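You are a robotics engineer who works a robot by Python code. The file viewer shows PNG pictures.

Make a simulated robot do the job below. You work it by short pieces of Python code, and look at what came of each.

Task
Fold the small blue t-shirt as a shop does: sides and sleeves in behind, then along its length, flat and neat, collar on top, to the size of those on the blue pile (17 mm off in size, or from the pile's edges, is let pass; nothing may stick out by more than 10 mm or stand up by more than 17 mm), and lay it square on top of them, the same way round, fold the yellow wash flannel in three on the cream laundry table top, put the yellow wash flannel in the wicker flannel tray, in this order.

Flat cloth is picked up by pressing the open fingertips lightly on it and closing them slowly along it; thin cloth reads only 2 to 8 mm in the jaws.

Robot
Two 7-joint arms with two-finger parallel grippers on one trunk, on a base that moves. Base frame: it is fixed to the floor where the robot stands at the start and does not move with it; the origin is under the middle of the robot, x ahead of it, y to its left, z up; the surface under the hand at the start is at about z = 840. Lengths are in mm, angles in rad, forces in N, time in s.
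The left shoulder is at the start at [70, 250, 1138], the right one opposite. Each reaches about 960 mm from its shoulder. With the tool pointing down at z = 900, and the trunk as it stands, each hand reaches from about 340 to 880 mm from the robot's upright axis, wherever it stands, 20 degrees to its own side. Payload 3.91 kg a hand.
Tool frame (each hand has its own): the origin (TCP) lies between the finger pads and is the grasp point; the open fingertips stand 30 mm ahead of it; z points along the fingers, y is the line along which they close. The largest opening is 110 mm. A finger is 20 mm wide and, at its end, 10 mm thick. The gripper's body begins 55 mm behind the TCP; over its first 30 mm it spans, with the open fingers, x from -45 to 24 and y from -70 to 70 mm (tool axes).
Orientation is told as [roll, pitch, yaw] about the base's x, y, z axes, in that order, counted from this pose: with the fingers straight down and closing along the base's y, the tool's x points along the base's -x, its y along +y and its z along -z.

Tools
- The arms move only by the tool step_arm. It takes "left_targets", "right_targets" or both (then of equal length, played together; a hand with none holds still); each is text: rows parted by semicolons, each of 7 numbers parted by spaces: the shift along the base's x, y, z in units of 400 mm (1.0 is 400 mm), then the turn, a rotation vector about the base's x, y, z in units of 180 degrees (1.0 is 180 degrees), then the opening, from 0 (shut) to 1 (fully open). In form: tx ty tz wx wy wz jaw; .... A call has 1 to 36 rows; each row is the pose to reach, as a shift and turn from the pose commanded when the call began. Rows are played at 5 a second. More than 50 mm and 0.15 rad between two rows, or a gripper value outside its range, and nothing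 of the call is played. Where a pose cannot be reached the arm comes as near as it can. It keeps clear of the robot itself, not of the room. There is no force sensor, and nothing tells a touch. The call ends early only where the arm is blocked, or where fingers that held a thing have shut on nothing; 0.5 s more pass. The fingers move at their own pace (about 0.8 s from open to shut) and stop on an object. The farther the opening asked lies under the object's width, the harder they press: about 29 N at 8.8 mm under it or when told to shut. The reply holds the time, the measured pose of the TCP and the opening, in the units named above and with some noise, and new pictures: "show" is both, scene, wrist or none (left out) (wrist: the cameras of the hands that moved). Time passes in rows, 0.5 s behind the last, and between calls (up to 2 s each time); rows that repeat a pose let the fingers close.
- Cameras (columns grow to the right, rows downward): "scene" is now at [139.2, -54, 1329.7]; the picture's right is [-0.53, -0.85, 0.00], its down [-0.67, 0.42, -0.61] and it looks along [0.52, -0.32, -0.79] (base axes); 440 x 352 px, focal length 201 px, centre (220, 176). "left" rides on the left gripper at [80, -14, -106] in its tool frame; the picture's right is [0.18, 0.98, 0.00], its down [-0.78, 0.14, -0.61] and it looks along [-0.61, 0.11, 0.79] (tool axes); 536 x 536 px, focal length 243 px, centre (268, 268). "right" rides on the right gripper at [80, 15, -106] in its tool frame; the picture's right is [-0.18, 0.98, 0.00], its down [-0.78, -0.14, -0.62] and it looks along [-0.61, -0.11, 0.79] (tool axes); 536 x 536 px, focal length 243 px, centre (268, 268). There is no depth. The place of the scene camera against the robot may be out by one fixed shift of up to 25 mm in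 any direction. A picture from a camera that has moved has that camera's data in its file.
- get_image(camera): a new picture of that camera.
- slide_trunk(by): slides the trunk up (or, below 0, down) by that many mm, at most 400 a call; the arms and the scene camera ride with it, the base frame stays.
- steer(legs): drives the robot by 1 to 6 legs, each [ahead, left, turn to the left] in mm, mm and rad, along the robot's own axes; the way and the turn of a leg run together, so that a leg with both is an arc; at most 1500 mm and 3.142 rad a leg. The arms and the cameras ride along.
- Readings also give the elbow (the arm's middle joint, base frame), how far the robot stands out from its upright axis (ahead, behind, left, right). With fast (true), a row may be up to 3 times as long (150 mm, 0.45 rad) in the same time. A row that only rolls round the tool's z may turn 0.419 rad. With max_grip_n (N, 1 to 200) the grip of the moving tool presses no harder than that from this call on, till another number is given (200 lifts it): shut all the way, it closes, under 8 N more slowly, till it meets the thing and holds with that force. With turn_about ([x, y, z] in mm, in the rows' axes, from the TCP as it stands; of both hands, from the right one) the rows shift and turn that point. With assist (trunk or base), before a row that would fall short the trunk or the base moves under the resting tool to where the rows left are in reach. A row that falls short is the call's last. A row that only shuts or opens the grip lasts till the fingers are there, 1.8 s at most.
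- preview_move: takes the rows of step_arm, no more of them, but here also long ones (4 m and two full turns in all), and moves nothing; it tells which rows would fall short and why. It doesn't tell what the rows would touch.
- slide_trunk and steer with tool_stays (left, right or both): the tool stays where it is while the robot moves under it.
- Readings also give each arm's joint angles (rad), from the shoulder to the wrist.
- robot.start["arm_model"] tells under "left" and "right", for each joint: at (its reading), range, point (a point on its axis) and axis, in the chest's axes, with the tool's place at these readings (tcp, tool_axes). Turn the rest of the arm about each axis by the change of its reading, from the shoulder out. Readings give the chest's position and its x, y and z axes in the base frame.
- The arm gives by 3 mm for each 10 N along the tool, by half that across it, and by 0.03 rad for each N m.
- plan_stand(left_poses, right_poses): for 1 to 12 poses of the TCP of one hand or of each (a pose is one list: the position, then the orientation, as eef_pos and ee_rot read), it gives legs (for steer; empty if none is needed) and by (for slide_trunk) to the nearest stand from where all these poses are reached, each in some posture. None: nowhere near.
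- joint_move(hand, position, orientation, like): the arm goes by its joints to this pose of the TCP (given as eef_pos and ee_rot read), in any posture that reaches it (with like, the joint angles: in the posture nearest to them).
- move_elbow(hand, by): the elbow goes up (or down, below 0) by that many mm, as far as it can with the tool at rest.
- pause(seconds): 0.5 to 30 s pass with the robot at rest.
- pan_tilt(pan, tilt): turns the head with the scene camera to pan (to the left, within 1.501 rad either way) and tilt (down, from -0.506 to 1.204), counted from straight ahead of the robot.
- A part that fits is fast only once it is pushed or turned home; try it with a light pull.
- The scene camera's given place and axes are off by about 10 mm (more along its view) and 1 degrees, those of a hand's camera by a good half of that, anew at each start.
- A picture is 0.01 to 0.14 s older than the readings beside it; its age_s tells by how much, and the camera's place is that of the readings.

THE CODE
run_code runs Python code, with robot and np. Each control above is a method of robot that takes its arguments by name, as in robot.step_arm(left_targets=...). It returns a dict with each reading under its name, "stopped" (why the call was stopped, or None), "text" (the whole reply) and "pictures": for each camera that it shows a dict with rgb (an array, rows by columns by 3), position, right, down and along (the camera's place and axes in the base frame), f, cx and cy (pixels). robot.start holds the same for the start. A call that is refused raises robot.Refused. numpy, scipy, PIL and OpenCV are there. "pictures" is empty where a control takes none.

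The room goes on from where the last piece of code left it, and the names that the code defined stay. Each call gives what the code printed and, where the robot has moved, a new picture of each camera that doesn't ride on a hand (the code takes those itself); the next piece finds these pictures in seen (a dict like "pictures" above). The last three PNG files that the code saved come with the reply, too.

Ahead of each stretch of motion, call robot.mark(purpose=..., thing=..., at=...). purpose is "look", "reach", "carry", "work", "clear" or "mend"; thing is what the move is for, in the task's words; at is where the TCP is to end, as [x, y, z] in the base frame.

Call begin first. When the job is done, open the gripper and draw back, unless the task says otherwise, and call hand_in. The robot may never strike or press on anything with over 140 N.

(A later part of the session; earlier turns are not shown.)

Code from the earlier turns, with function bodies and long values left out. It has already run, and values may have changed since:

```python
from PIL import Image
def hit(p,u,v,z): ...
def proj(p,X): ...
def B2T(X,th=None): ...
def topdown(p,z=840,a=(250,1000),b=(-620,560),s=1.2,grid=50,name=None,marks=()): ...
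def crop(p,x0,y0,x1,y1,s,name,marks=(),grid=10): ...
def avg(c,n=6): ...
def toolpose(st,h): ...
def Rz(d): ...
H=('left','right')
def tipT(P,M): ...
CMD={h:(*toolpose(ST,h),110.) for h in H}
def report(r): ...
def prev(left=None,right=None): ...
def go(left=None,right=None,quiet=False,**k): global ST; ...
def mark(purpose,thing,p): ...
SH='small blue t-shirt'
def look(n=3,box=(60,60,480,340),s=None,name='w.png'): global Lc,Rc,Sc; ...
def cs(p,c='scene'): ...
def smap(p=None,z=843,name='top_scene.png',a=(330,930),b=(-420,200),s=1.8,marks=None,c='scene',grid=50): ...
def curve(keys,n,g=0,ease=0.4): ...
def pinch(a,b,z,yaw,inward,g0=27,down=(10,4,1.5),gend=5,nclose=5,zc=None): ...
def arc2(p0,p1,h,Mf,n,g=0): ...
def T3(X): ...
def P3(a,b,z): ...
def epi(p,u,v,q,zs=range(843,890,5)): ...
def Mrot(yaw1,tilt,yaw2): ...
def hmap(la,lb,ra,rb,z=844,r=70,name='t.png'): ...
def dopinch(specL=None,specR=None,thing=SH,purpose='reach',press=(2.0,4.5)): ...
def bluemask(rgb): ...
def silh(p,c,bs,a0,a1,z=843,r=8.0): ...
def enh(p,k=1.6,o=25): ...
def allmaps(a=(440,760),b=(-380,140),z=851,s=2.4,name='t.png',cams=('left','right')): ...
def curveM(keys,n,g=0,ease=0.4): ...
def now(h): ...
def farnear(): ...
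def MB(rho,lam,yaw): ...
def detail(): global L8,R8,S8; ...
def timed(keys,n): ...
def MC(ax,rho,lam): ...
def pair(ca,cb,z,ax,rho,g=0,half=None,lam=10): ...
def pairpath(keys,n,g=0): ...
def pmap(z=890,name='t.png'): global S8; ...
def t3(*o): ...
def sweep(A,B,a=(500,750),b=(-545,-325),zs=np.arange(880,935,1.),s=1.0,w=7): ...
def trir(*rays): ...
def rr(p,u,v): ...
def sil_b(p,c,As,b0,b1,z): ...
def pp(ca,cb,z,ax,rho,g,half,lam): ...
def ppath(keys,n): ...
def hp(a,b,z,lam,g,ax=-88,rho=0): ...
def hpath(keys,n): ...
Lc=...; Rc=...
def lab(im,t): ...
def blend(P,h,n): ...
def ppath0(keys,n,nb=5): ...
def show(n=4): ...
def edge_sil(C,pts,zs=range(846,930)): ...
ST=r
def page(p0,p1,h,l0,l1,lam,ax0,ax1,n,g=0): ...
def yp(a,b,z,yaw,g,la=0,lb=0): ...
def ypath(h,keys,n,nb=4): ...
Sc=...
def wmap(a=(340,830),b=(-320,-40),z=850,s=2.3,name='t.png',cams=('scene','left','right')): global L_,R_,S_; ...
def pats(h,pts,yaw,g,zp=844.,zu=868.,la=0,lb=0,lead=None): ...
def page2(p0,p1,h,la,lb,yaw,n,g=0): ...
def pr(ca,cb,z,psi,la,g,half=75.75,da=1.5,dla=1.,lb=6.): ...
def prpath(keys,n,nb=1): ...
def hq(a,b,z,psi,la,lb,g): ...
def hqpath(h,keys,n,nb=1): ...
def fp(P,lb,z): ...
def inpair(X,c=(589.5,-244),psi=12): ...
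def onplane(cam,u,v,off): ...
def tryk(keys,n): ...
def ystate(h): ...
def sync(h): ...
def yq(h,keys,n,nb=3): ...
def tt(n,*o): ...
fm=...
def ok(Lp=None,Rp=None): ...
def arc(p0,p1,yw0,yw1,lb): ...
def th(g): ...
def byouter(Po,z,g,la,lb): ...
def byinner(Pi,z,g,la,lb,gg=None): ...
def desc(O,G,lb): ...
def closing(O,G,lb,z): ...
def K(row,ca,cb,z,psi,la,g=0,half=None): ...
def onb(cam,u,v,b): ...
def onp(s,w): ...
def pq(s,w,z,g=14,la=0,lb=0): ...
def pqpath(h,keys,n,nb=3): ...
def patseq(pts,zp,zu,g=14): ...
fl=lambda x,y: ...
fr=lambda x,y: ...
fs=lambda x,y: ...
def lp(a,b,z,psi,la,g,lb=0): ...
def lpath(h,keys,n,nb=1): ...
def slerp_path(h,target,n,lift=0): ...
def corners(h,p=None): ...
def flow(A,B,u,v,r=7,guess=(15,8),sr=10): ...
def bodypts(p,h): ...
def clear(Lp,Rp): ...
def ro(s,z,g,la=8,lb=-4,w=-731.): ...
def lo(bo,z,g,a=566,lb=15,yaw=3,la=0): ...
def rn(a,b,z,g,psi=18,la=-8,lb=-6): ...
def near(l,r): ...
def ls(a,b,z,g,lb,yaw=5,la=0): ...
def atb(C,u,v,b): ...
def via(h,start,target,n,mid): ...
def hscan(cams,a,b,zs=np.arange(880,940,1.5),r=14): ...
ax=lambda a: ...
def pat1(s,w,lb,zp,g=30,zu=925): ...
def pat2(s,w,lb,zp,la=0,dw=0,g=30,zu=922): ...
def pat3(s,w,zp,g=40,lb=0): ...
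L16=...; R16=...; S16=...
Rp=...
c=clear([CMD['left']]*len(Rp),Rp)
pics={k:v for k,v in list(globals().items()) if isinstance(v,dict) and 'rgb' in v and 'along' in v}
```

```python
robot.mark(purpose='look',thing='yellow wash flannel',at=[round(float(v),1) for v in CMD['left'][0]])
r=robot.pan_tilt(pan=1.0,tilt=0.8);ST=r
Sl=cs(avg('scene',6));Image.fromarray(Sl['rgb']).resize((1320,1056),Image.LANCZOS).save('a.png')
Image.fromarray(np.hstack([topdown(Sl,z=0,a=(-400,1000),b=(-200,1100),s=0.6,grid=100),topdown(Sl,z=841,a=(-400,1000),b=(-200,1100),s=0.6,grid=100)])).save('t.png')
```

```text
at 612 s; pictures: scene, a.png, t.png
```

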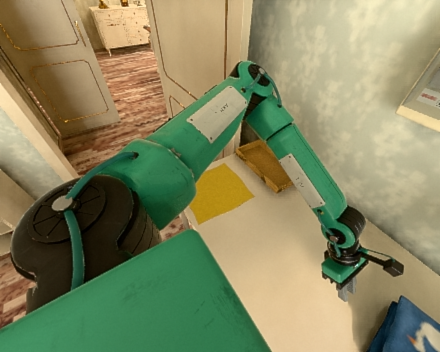

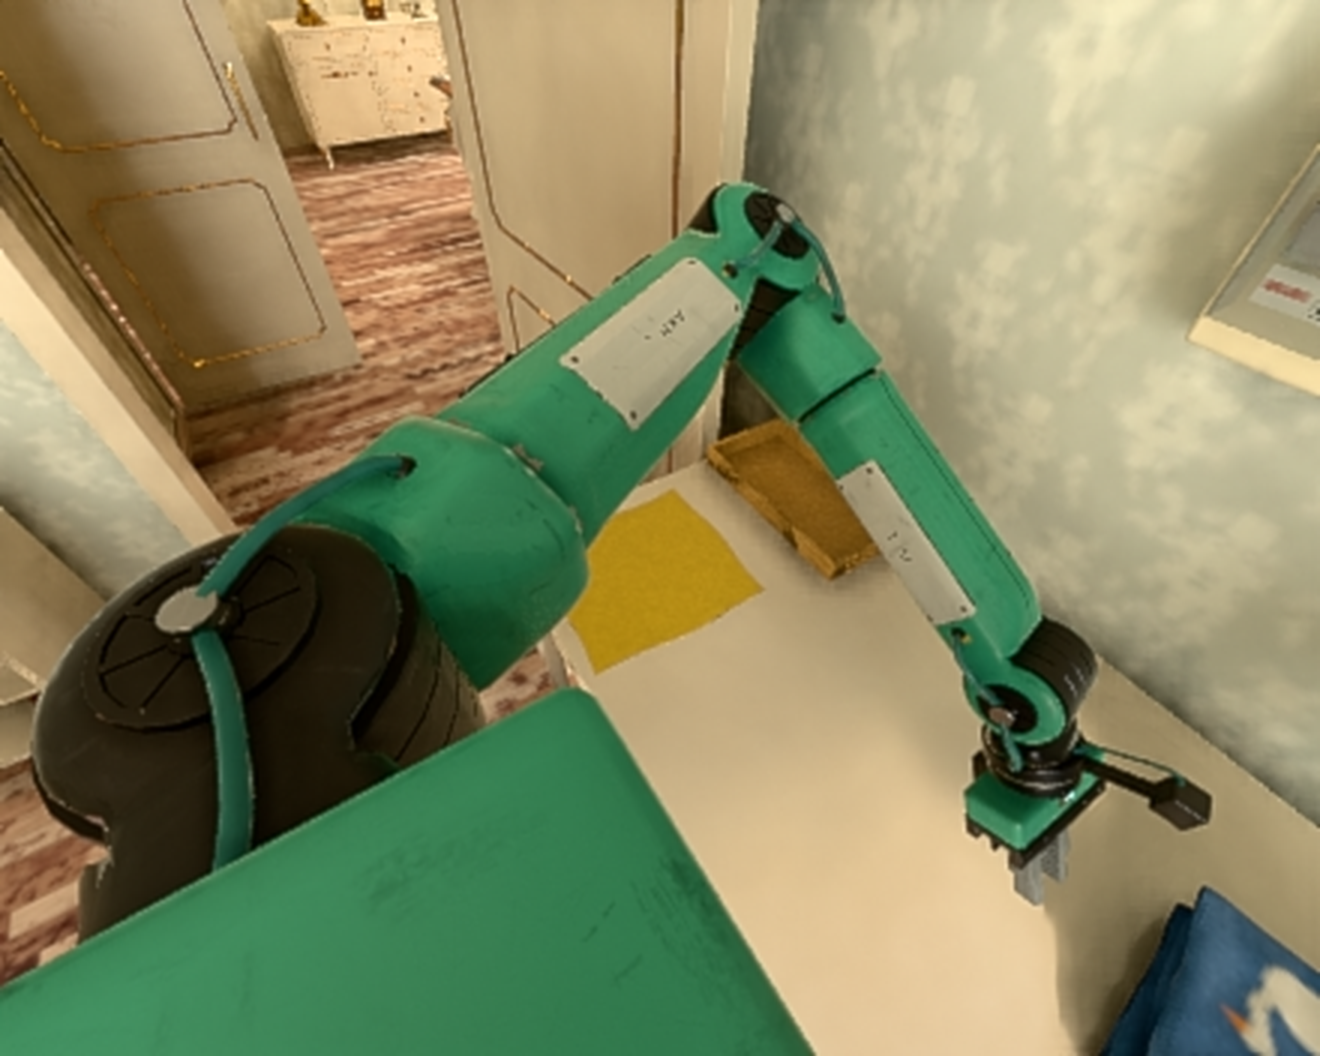

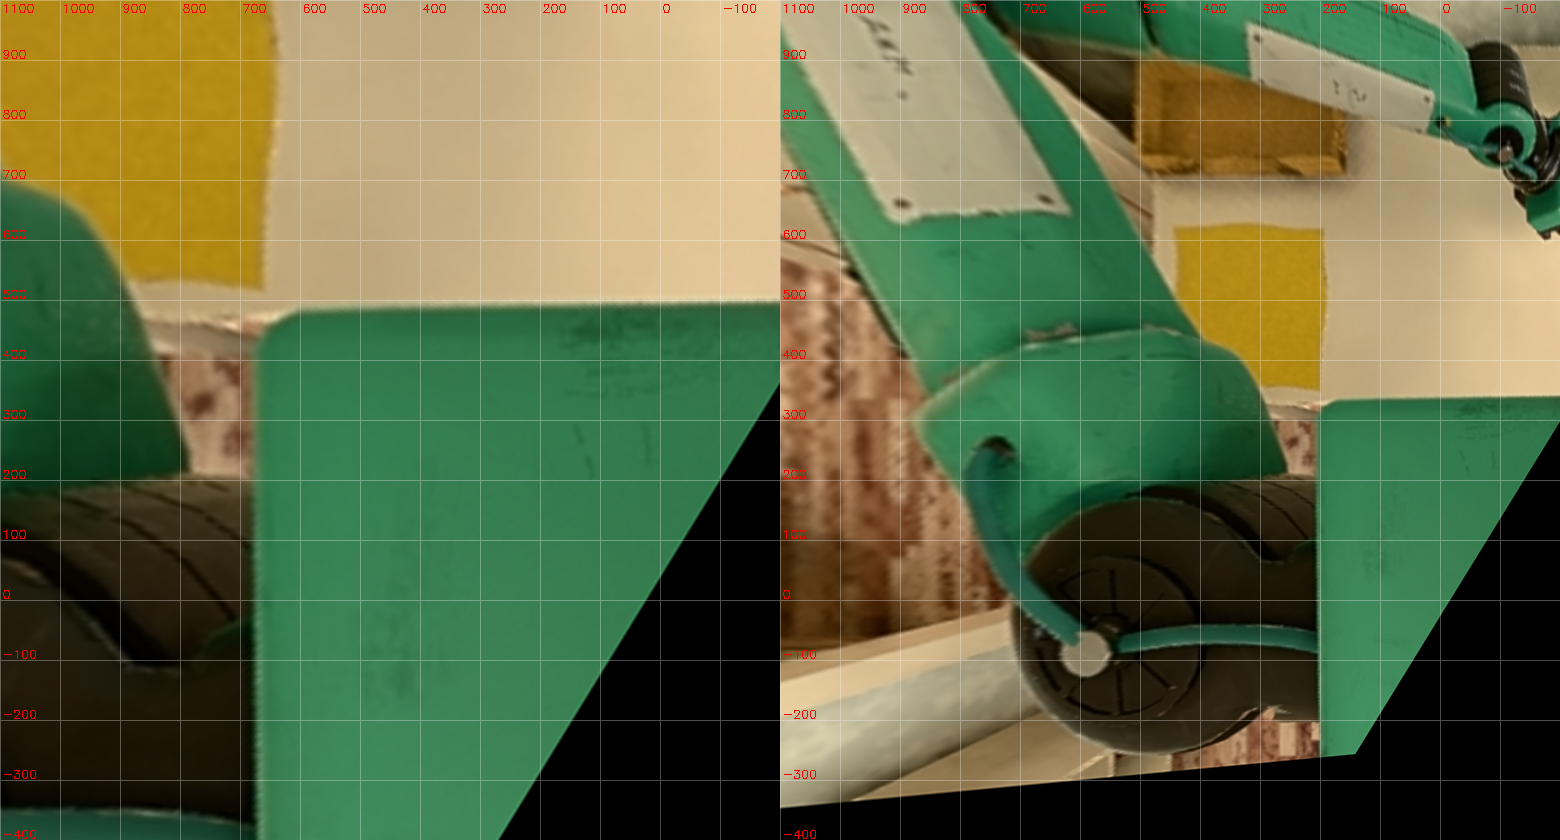

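```python
for n,(u,v) in dict(opendoor_tip=(360,365),opendoor_hinge=(187,425),jamb=(192,465),jamb2=(240,527),cab_bottom=(30,760),cab_bottom2=(0,768),floor=(60,830),floor2=(75,935),floor3=(510,690),floor4=(505,355)).items():
    print(n,T3(hit(Sl,u/3,v/3,0)).round())
print(T3(Sl['position']))
# room corner: vertical line where the door wall meets the back wall (a=925)
for u,v in [(752,50),(745,170),(722,420)]:
    A=T3(hit(Sl,u/3,v/3,800));B=T3(hit(Sl,u/3,v/3,1000));t=(925-A[0])/(B[0]-A[0]);print('corner',(A+t*(B-A)).round())
for z in (600,750,850): print('cab top',z,T3(hit(Sl,0/3,505/3,z)).round(),T3(hit(Sl,85/3,615/3,z)).round(),T3(hit(Sl,35/3,695/3,z)).round())
print(T3(np.array(ST['left_elbow'])),T3(np.array(ST['right_elbow'])))
Image.fromarray(crop(Sl,0,100,200,320,6,None)).save('a.png')
```

```text
opendoor_tip [ 327. 2696.    0.]
opendoor_hinge [-396. 2595.    0.]
jamb [-396. 2295.    0.]
jamb2 [-276. 1831.    0.]
cab_bottom [-829. 1204.    0.]
cab_bottom2 [-892. 1219.    0.]
floor [-754.  961.    0.]
floor2 [-714.  692.    0.]
floor3 [292. 746.   0.]
floor4 [ 941. 2424.    0.]
[ 211.8 -178.5 1529.9]
corner [ 925.  717. 1369.]
corner [ 925.  708. 1211.]
corner [925. 707. 700.]
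cab top 600 [-527. 1393.  600.] [-357.  944.  600.] [-423.  793.  600.]
cab top 750 [-408. 1140.  750.] [-266.  763.  750.] [-321.  636.  750.]
cab top 850 [-328.  971.  850.] [-204.  642.  850.] [-252.  532.  850.]
[ 491.4  183.1 1334.1] [ 352.9 -803.1 1119.1]
at 612 s; pictures: a.png
```

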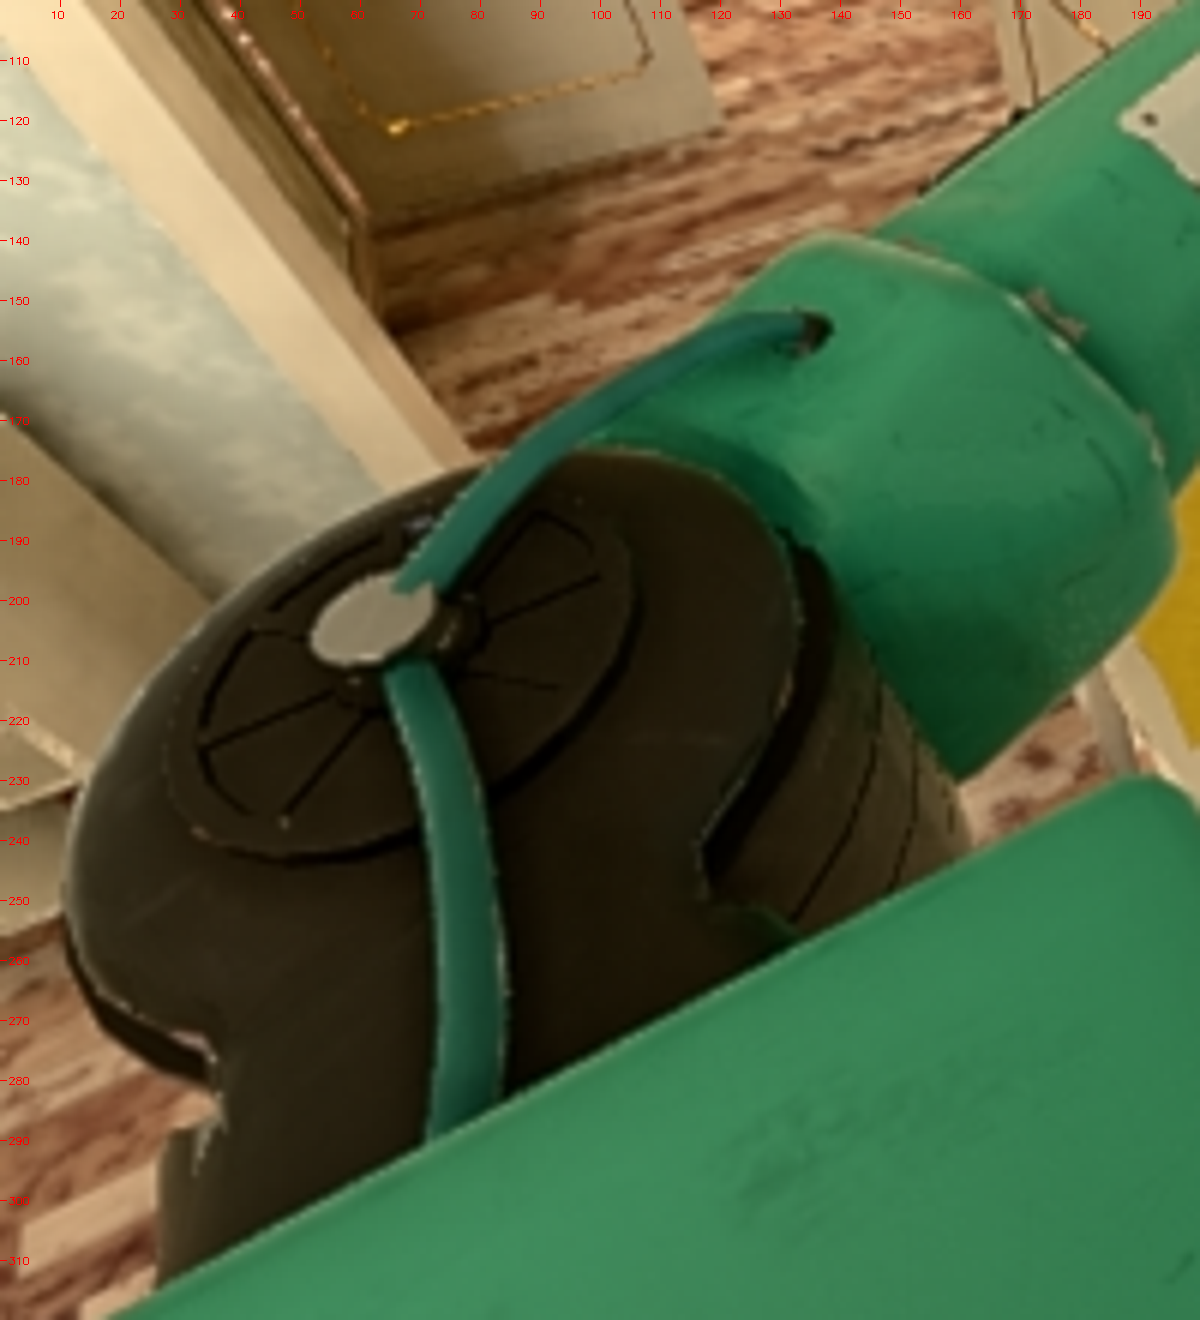

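```python
print(T3(np.array([*ST['robot x, y, heading'][:2],0])))
robot.mark(purpose='reach',thing='yellow wash flannel',at=[round(float(v),1) for v in P3(547,292,971)])
r=robot.steer(legs=[[-4,527,0]]);print(r['text'][:600]);ST=r
r=robot.pan_tilt(pan=0.1,tilt=0.98);ST=r
print(T3(np.array([*ST['robot x, y, heading'][:2],0])),ST['robot x, y, heading'])
for h in H: P,M=toolpose(r,h);print(h,tipT(P,M))
import inspect;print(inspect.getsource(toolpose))
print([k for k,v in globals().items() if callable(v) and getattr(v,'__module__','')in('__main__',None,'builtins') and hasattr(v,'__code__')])
```

```text
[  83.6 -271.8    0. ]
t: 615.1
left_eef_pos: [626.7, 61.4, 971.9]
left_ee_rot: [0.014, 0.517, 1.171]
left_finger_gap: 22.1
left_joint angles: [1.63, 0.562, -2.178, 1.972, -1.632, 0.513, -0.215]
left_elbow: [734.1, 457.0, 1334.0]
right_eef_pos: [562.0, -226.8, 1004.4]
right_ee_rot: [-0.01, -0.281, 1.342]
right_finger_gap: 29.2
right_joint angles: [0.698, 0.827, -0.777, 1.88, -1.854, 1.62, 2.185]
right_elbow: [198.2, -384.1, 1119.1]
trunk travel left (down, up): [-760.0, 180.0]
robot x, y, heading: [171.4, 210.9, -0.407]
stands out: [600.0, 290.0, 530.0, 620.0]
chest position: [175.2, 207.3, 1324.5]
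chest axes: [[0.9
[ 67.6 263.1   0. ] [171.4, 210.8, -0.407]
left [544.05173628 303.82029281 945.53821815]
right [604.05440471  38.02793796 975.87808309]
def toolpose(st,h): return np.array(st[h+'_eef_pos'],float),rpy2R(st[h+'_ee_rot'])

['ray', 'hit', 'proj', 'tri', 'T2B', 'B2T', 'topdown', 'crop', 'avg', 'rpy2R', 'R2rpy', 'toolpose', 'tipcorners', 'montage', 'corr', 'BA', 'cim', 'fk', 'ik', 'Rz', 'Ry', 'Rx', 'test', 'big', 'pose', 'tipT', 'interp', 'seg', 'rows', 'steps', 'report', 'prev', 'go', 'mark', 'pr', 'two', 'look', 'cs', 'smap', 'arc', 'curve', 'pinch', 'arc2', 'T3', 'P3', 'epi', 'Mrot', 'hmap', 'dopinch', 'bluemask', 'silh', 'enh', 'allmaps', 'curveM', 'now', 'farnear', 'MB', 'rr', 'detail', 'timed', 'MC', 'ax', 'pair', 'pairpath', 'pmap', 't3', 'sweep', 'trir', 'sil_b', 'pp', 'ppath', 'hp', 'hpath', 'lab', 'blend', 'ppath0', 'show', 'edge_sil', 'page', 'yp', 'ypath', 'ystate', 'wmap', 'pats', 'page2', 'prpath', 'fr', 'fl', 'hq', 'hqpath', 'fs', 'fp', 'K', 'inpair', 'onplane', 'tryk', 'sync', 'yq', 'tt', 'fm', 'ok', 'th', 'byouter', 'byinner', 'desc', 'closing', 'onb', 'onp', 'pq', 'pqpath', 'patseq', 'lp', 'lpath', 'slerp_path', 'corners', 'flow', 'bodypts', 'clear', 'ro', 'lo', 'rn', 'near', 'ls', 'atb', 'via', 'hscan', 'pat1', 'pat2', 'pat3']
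at 617 s; pictures: scene
```

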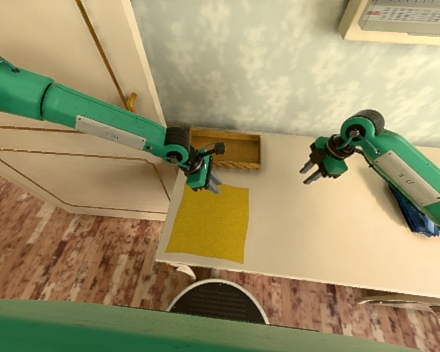

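```python
Rb=Rz(np.degrees(0.007));o0=np.array([-37.6,-281.9,0]);o1=np.array([171.4,210.8,0])
for h in H:
    P,M,g=CMD[h];CMD[h]=(Rb@(P-o0)+o1,Rb@M,g)
report(ST)
show(8);S20,L20,R20=cs(Sc),cs(Lc,'left'),cs(Rc,'right')
A,B=T3(hit(S20,20,198,0)),T3(hit(S20,160,220,0));print('door',A,B)
n=np.array([B[1]-A[1],A[0]-B[0]]);n/=np.linalg.norm(n)
for uv in [(133,95),(129,108)]:
    p,q=T3(hit(S20,*uv,800)),T3(hit(S20,*uv,1200))
    for off in (0,50):
        t=((A[:2]-p[:2])@n+off*np.sign((p[:2]*0+[100,260]-A[:2])@n))/((q[:2]-p[:2])@n);print('handle',off,(p+t*(q-p)).round())
Image.fromarray(np.hstack([topdown(S20,z=842,a=(300,940),b=(120,520),s=1.5,grid=20),topdown(L20,z=842,a=(300,940),b=(120,520),s=1.5,grid=20),topdown(R20,z=842,a=(300,940),b=(120,520),s=1.5,grid=20)])).save('t.png')
Image.fromarray(crop(Sc,150,110,290,280,7,None)).save('a.png')
```

```text
left tip [544.1 303.8 945.5] cmd [543.7 303.3 945. ] roterr [0.3 0.2 0.1] gap 22.1 q [ 1.63  0.56 -2.18  1.97 -1.63  0.51 -0.22]
right tip [604.1  38.  975.9] cmd [604.4  37.7 975. ] roterr [ 0.2 -0.2 -0.1] gap 29.2 q [ 0.7   0.83 -0.78  1.88 -1.85  1.62  2.18]
t 616.7 stopped None chest [175.9, 208.4, 1324.4]
door [ 778.7 2004.9    0. ] [736.3 793.8   0. ]
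handle 0 [ 729.  589. 1132.]
handle 50 [ 678.  555. 1171.]
handle 0 [ 730.  622. 1081.]
handle 50 [ 679.  585. 1125.]
at 617 s; pictures: w.png, t.png, a.png
```

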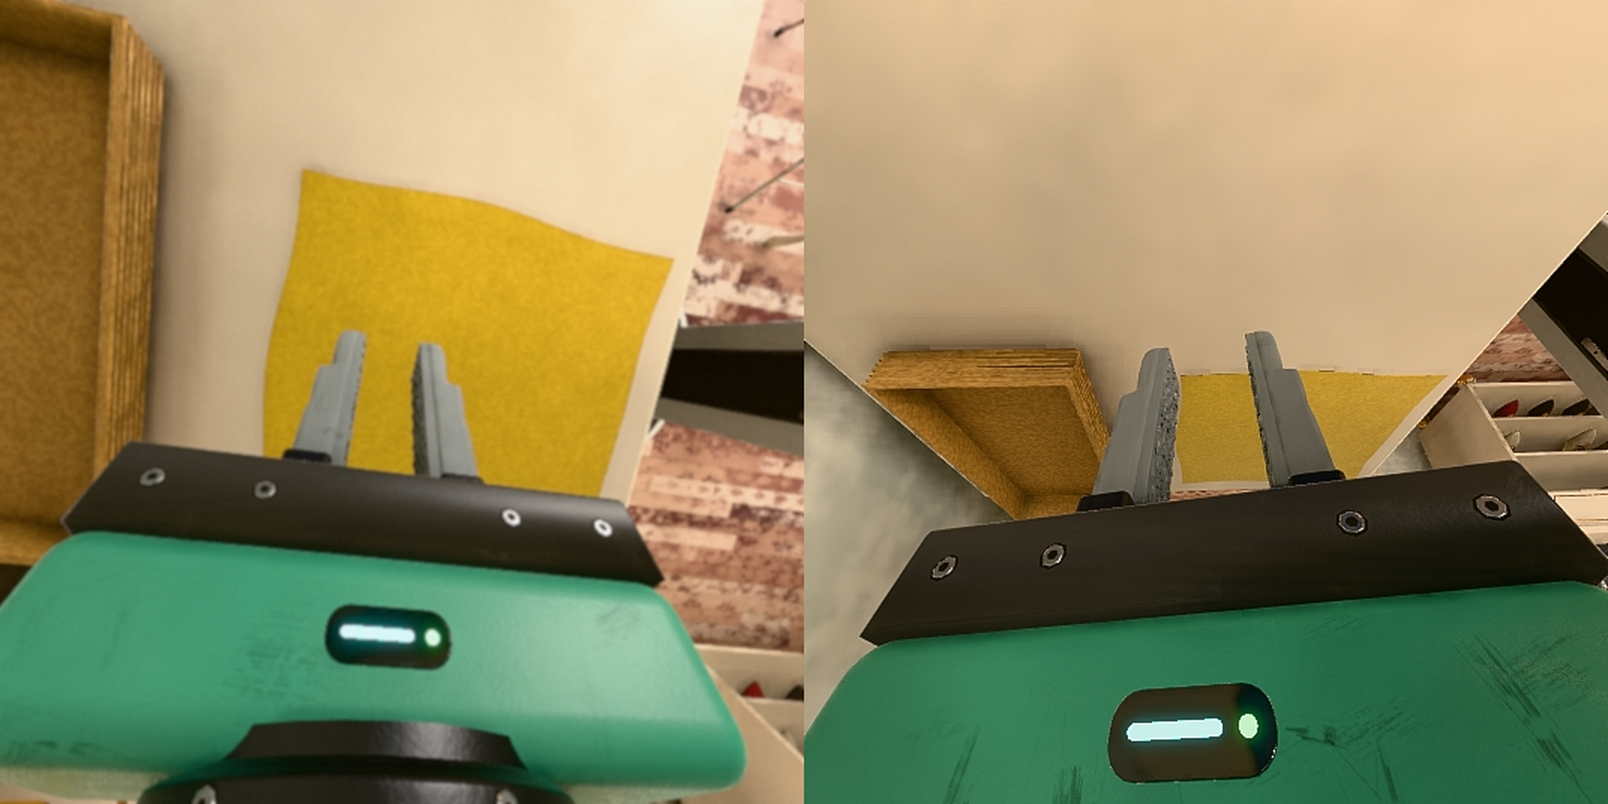

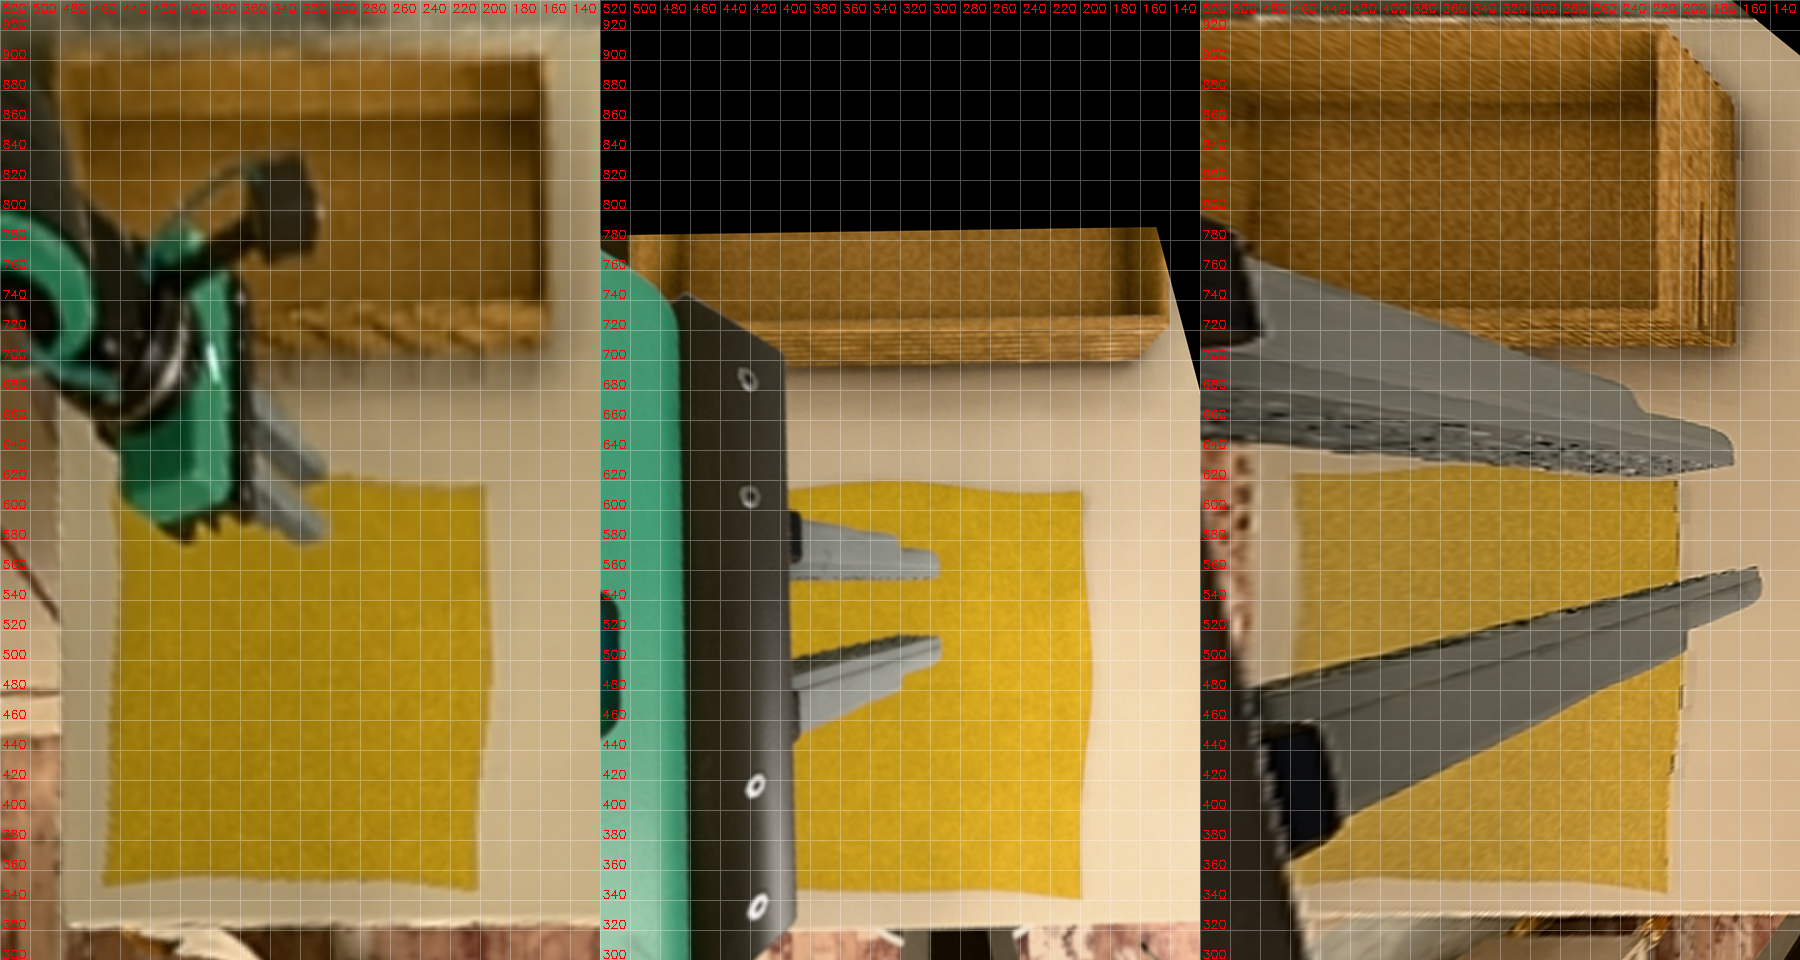

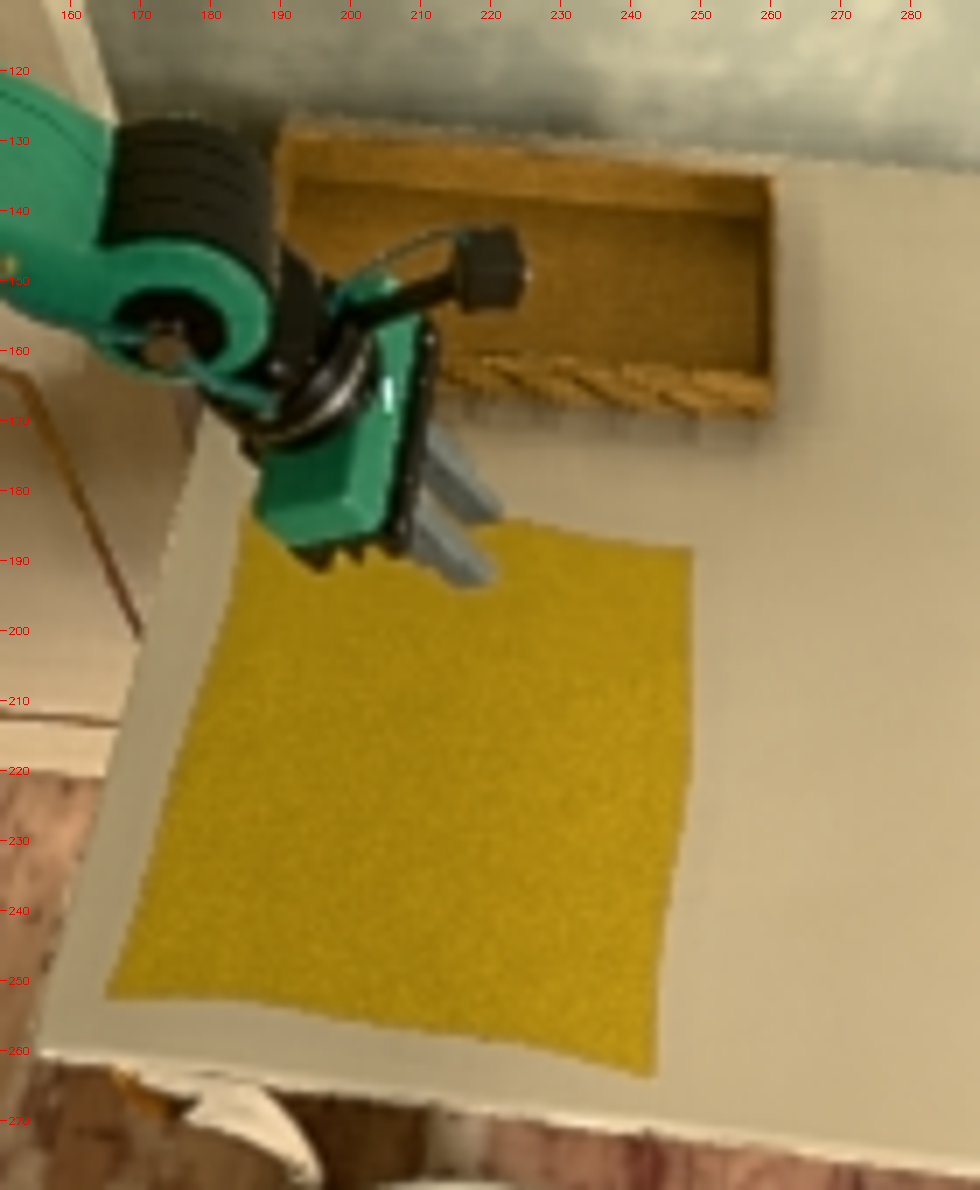

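```python
Image.fromarray(np.hstack([crop(S20,70,0,200,190,5,None),crop(Sl,200,0,290,190,5,None)])).save('a.png')
print(robot.start['arm_model']['left'])
```

```text
{'at': [1.50308, 0.48677, -1.1383, 1.95041, -1.47219, 1.96507, -1.67464], 'range': [[-1.15192, 2.96706], [-0.40143, 2.56563], [-2.56563, 2.56563], [0.03491, 2.51327], [-2.86234, 2.86234], [-2.00713, 2.00713], [-3.00197, 3.00197]], 'point': [[65.9, 175.5, 0.4], [65.9, 251.1, 0.3], [171.7, 307.2, -6.5], [427.7, 422.1, -14.7], [458.3, 316.1, 32.8], [481.4, 85.1, 129.7], [481.4, 85.0, 74.7]], 'axis': [[0.0, -1.0, 0.0009], [0.0641, 0.0009, 0.9979], [-0.882, -0.4678, 0.0571], [0.1375, -0.3713, -0.9183], [-0.0917, 0.9183, -0.3851], [0.995, 0.1, 0.0013], [-0.0014, 0.0009, 1.0]], 'slides': [False, False, False, False, False, False, False], 'tcp': [481.6, 84.9, -60.3], 'tool_axes': [[-1.0, 0.0037, -0.0014], [0.0037, 1.0, -0.0009], [0.0014, -0.0009, -1.0]]}
at 617 s; pictures: a.png
```

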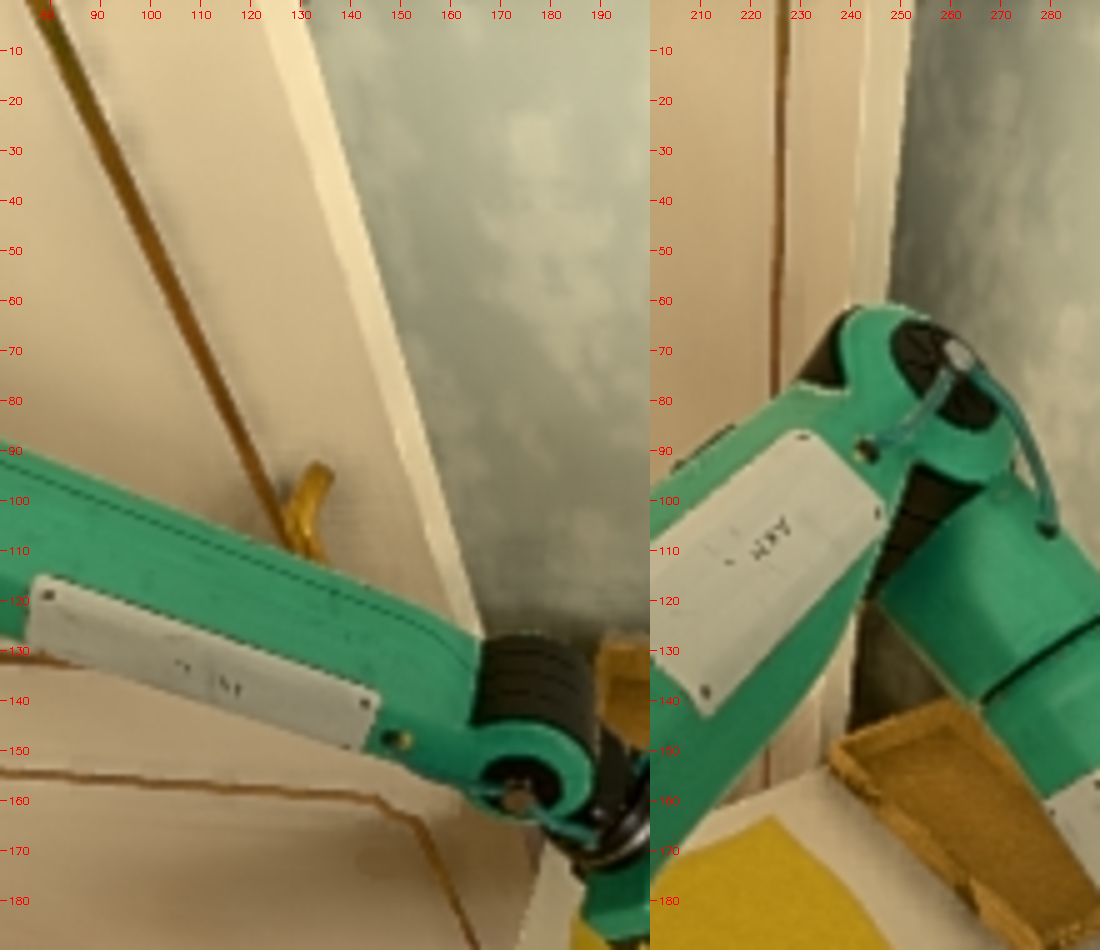

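```python
def vline(*obs):
    A=[];b=[]
    for C,u,v in obs:
        p,q=T3(hit(C,u,v,0))[:2],T3(np.array(C['position']))[:2];d=p-q;n=np.array([-d[1],d[0]])/np.linalg.norm(d);A.append(n);b.append(n@q)
    return np.linalg.lstsq(np.array(A),np.array(b),rcond=None)[0].round()
print('front edge',vline((S20,133,40),(S20,153,100),(Sl,242,30),(Sl,241,55)),'back edge',vline((S20,141,40),(S20,158,100),(Sl,250,30),(Sl,241,130)),'trim',vline((S20,98,45),(Sl,226,40)))
Image.fromarray(crop(Lc,0,0,130,380,4,None)).save('a.png');Image.fromarray(crop(Rc,30,220,230,360,6,None)).save('b.png')
tt('rim near right',(L20,86,10),(R20,165,256));tt('bottom near right',(L20,109,44),(R20,181,232));tt('rim far right',(S20,260.5,135),(R20,41,257));tt('rim near right s',(S20,261,165),(R20,165,256))
```

```text
front edge [753. 544.] back edge [788. 542.] trim [744. 638.]
rim near right [711.8 158.5 879.8] [12.1, 12.1]
bottom near right [706.2 160.2 842.3] [4.9, 4.9]
rim far right [867.5 162.6 880.4] [1.6, 1.6]
rim near right s [715.7 159.1 880.1] [8.7, 8.7]
at 617 s; pictures: a.png, b.png
```

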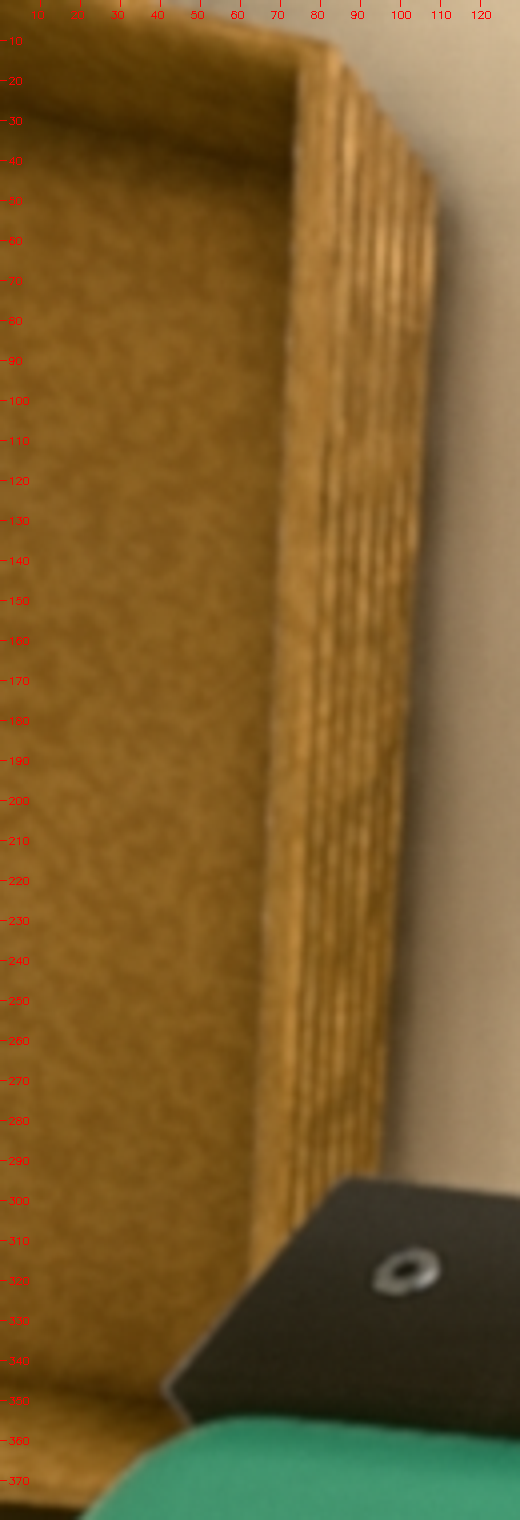

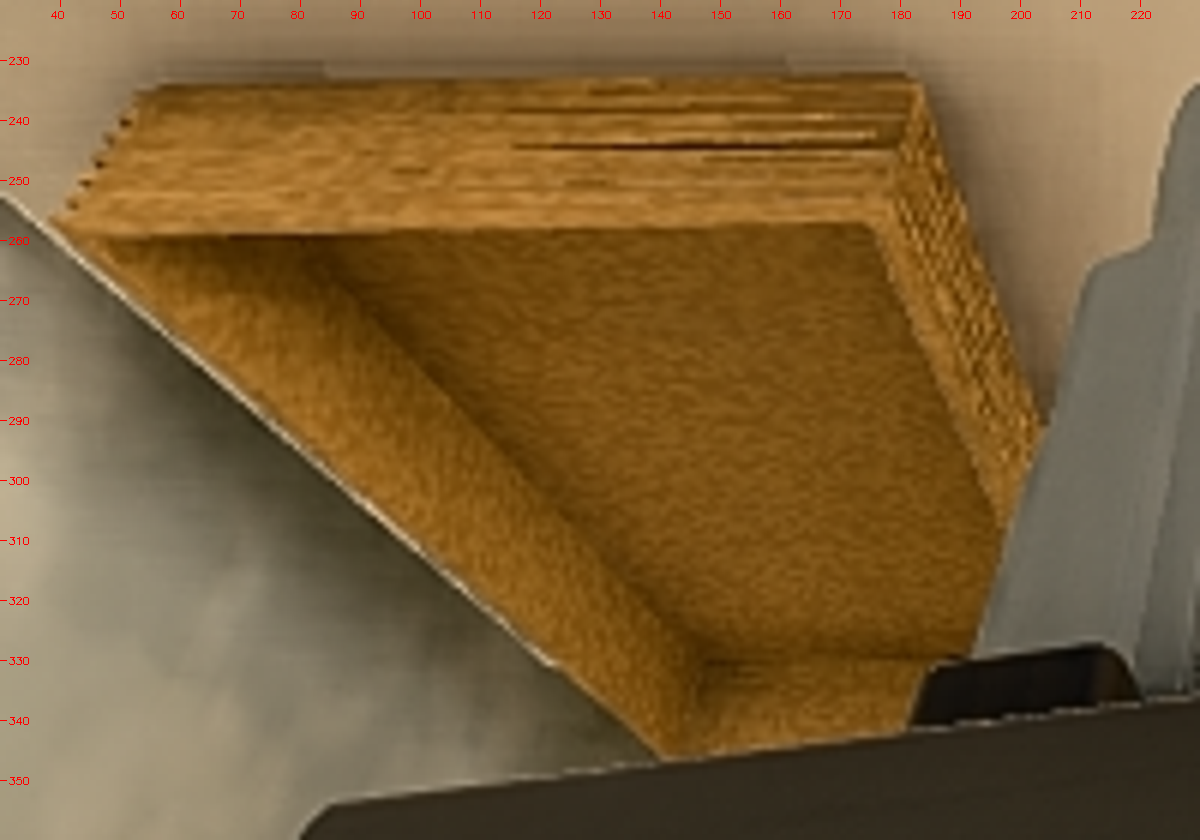

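```python
def ymask(C,z=843,a=(320,660),b=(160,490),s=2):
    im=topdown(C,z=z,a=a,b=b,s=s,grid=0).astype(float);return (im[...,2]<0.45*im[...,0])&(im[...,1]>0.7*im[...,0])&(im[...,0]>90)
def edges(C,bs,z=843,a=(320,660),b=(160,490),s=2):
    m=ymask(C,z,a,b,s);out=[]
    for bb in bs:
        c=np.where(m[:,int((b[1]-bb)*s)])[0];out.append((bb,a[1]-c.max()/s,a[1]-c.min()/s) if len(c) else (bb,None,None))
    return out
for C in (S20,L20,R20): print(edges(C,[210,222,235,270,320,370,390,415,428,438]))
```

```text
[(210, np.float64(346.5), np.float64(616.0)), (222, np.float64(348.5), np.float64(615.5)), (235, np.float64(350.0), np.float64(617.0)), (270, np.float64(353.0), np.float64(620.0)), (320, np.float64(321.5), np.float64(578.5)), (370, np.float64(355.5), np.float64(597.0)), (390, np.float64(356.0), np.float64(587.5)), (415, np.float64(353.5), np.float64(589.0)), (428, np.float64(351.5), np.float64(599.0)), (438, np.float64(350.0), np.float64(607.0))]
[(210, np.float64(343.0), np.float64(612.0)), (222, np.float64(344.5), np.float64(611.5)), (235, np.float64(346.5), np.float64(611.5)), (270, np.float64(348.0), np.float64(614.0)), (320, np.float64(347.0), np.float64(619.5)), (370, np.float64(348.0), np.float64(616.0)), (390, np.float64(374.0), np.float64(614.0)), (415, None, None), (428, None, None), (438, None, None)]
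[(210, np.float64(347.0), np.float64(620.0)), (222, np.float64(330.5), np.float64(620.0)), (235, np.float64(350.5), np.float64(620.0)), (270, np.float64(354.5), np.float64(623.0)), (320, np.float64(354.5), np.float64(630.0)), (370, np.float64(355.5), np.float64(628.0)), (390, np.float64(357.0), np.float64(625.5)), (415, np.float64(356.0), np.float64(624.0)), (428, np.float64(354.5), np.float64(624.0)), (438, np.float64(354.0), np.float64(624.0))]
at 617 s; pictures: none, as the robot has not moved
```

```python
FL='yellow wash flannel'
Lp=via('left',CMD['left'],yp(355,427,866,91,25,0,0),10,[(0.6,400,400,915)]);Rp=via('right',CMD['right'],yp(356,221,866,91,25,0,0),10,[(0.6,412,180,925)])
c=clear(Lp,Rp);print(c)
if min(c)>25 and ok(Lp,Rp):
    mark('reach',FL,Lp[-1]);go(Lp,Rp)
    show(5);L21,R21,S21=cs(Lc,'left'),cs(Rc,'right'),cs(Sc)
    Image.fromarray(np.hstack([topdown(L21,z=843,a=(300,440),b=(340,500),s=5,grid=10,marks=fm('left',25)),topdown(R21,z=843,a=(300,440),b=(150,310),s=5,grid=10,marks=fm('right',25))])).save('t.png')
```

```text
[206, 186, 168, 149, 131, 115, 99, 85, 73, 61]
left 10 [36.363  0.057]
right 10 [52.331  0.037]
every row is in reach
at 617 s; pictures: scene
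```

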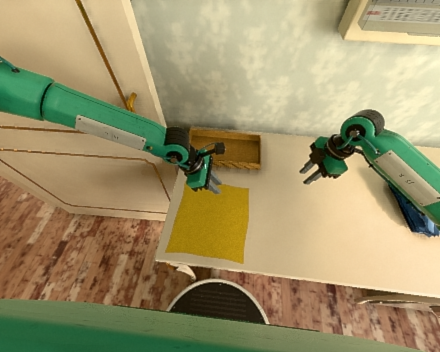

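```python
Lp=via('left',CMD['left'],yp(355,427,866,91,25,0,0),12,[(0.6,400,400,915)]);Rp=via('right',CMD['right'],yp(356,221,866,91,25,0,0),12,[(0.6,412,180,925)])
c=clear(Lp,Rp);print(c)
if min(c)>25 and ok(Lp,Rp):
    mark('reach',FL,Lp[-1]);go(Lp,Rp)
    show(5);L21,R21,S21=cs(Lc,'left'),cs(Rc,'right'),cs(Sc)
    Image.fromarray(np.hstack([topdown(L21,z=843,a=(300,440),b=(340,500),s=5,grid=10,marks=fm('left',25)),topdown(R21,z=843,a=(300,440),b=(150,310),s=5,grid=10,marks=fm('right',25))])).save('t.png')
```

```text
[209, 193, 177, 162, 146, 131, 117, 104, 92, 81, 71, 61]
left 12 [30.495  0.048]
right 12 [43.861  0.031]
every row is in reach
left tip [355.2 427.9 866.8] cmd [355. 427. 866.] roterr [ 0.1 -0.1  0.2] gap 25.1 q [ 1.34  0.66 -2.22  2.35 -2.31  1.2   0.34]
right tip [355.7 222.3 867.6] cmd [356. 221. 866.] roterr [ 0.2 -0.4 -0.1] gap 26.2 q [ 0.42  0.43 -1.26  2.23 -2.59  1.89  3.01]
t 619.6 stopped None chest [175.4, 209.9, 1323.6]
at 620 s; pictures: scene, w.png, t.png
```

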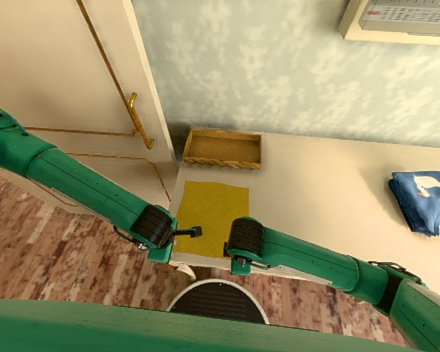

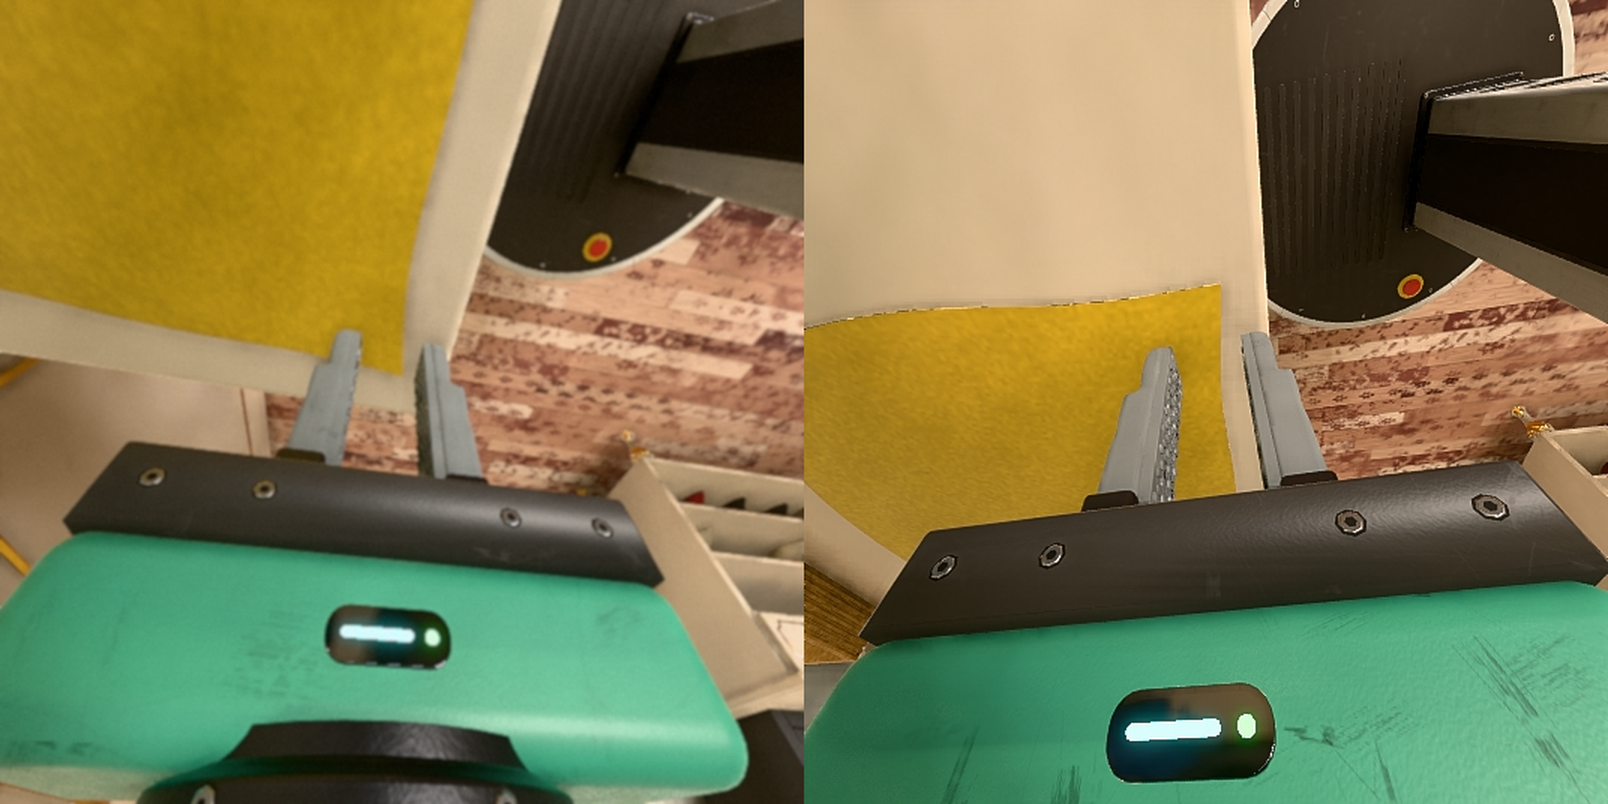

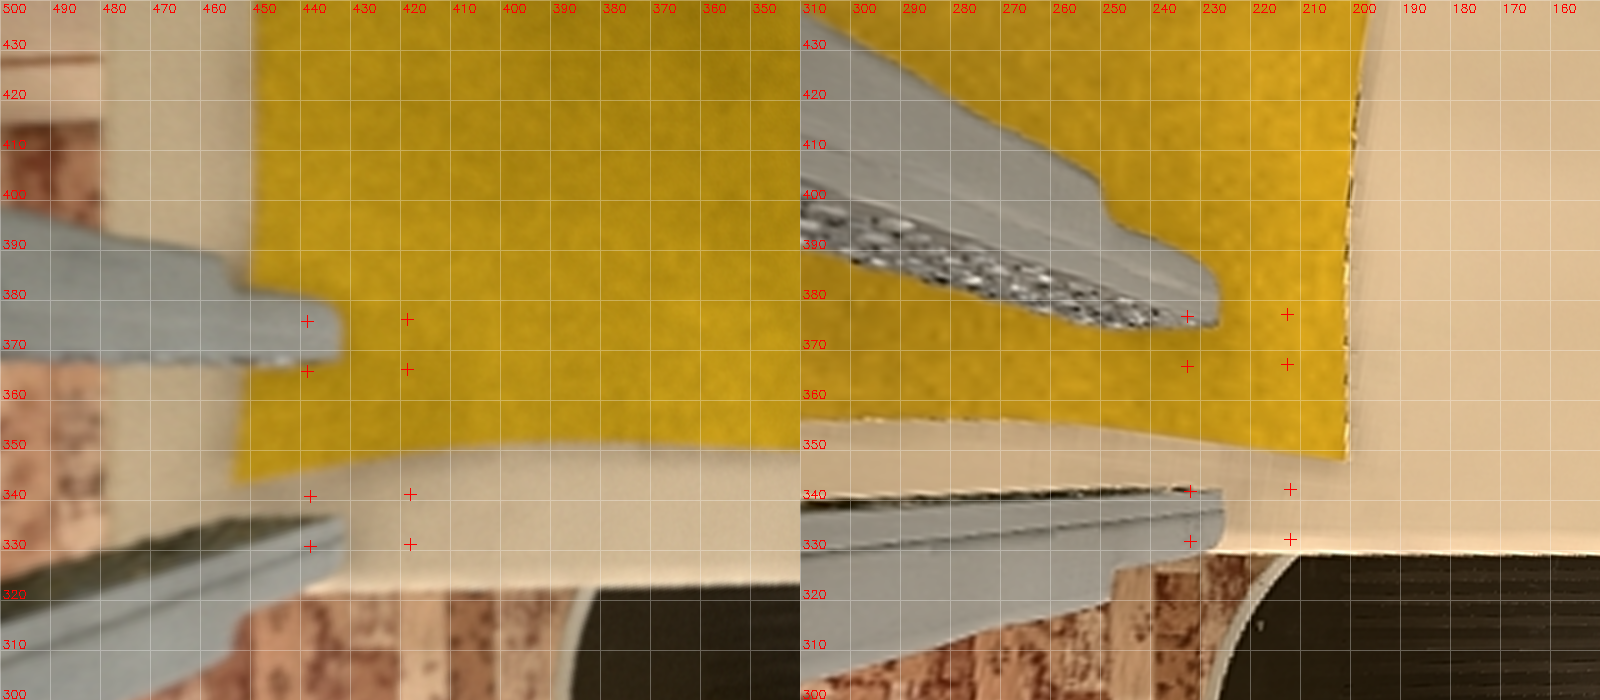

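```python
r=dopinch(dict(a=354.5,b=427,z=840.5,yaw=91,inward=1,g0=24,down=(14,6,2)),dict(a=356,b=221,z=840.5,yaw=91,inward=1,g0=24,down=(14,6,2)),thing=FL,purpose='reach')
look(4);print(sync('left'),sync('right'))
```

```text
left tip [354.2 428.2 843.9] cmd [354.5 427.  840.5] roterr [ 0.1 -0.3  0.2] gap 25.2 q [ 1.29  0.65 -2.23  2.31 -2.36  1.18  0.33]
right tip [355.6 221.9 844.1] cmd [356.  221.  840.5] roterr [ 0.1 -0.5 -0.1] gap 23.2 q [ 0.4   0.44 -1.28  2.18 -2.63  1.83  2.99]
t 620.6 stopped None chest [174.6, 210.3, 1324.0]
left pressed by 3.4
right pressed by 3.6
left tip [362.7 427.5 844.2] cmd [364.  427.2 840.5] roterr [0.2 0.2 0.1] gap 1.1 q [ 1.3   0.65 -2.22  2.29 -2.32  1.16  0.3 ]
right tip [364.2 222.6 844.5] cmd [365.5 221.2 840.5] roterr [ 0.2 -0.5  0.1] gap 1.2 q [ 0.41  0.44 -1.27  2.17 -2.61  1.82  2.98]
t 622.4 stopped None chest [174.3, 210.7, 1323.6]
[363.9985531  427.16579786 840.5       ] [365.4985531  221.16579786 840.5       ]
at 622 s; pictures: scene, w.png
```

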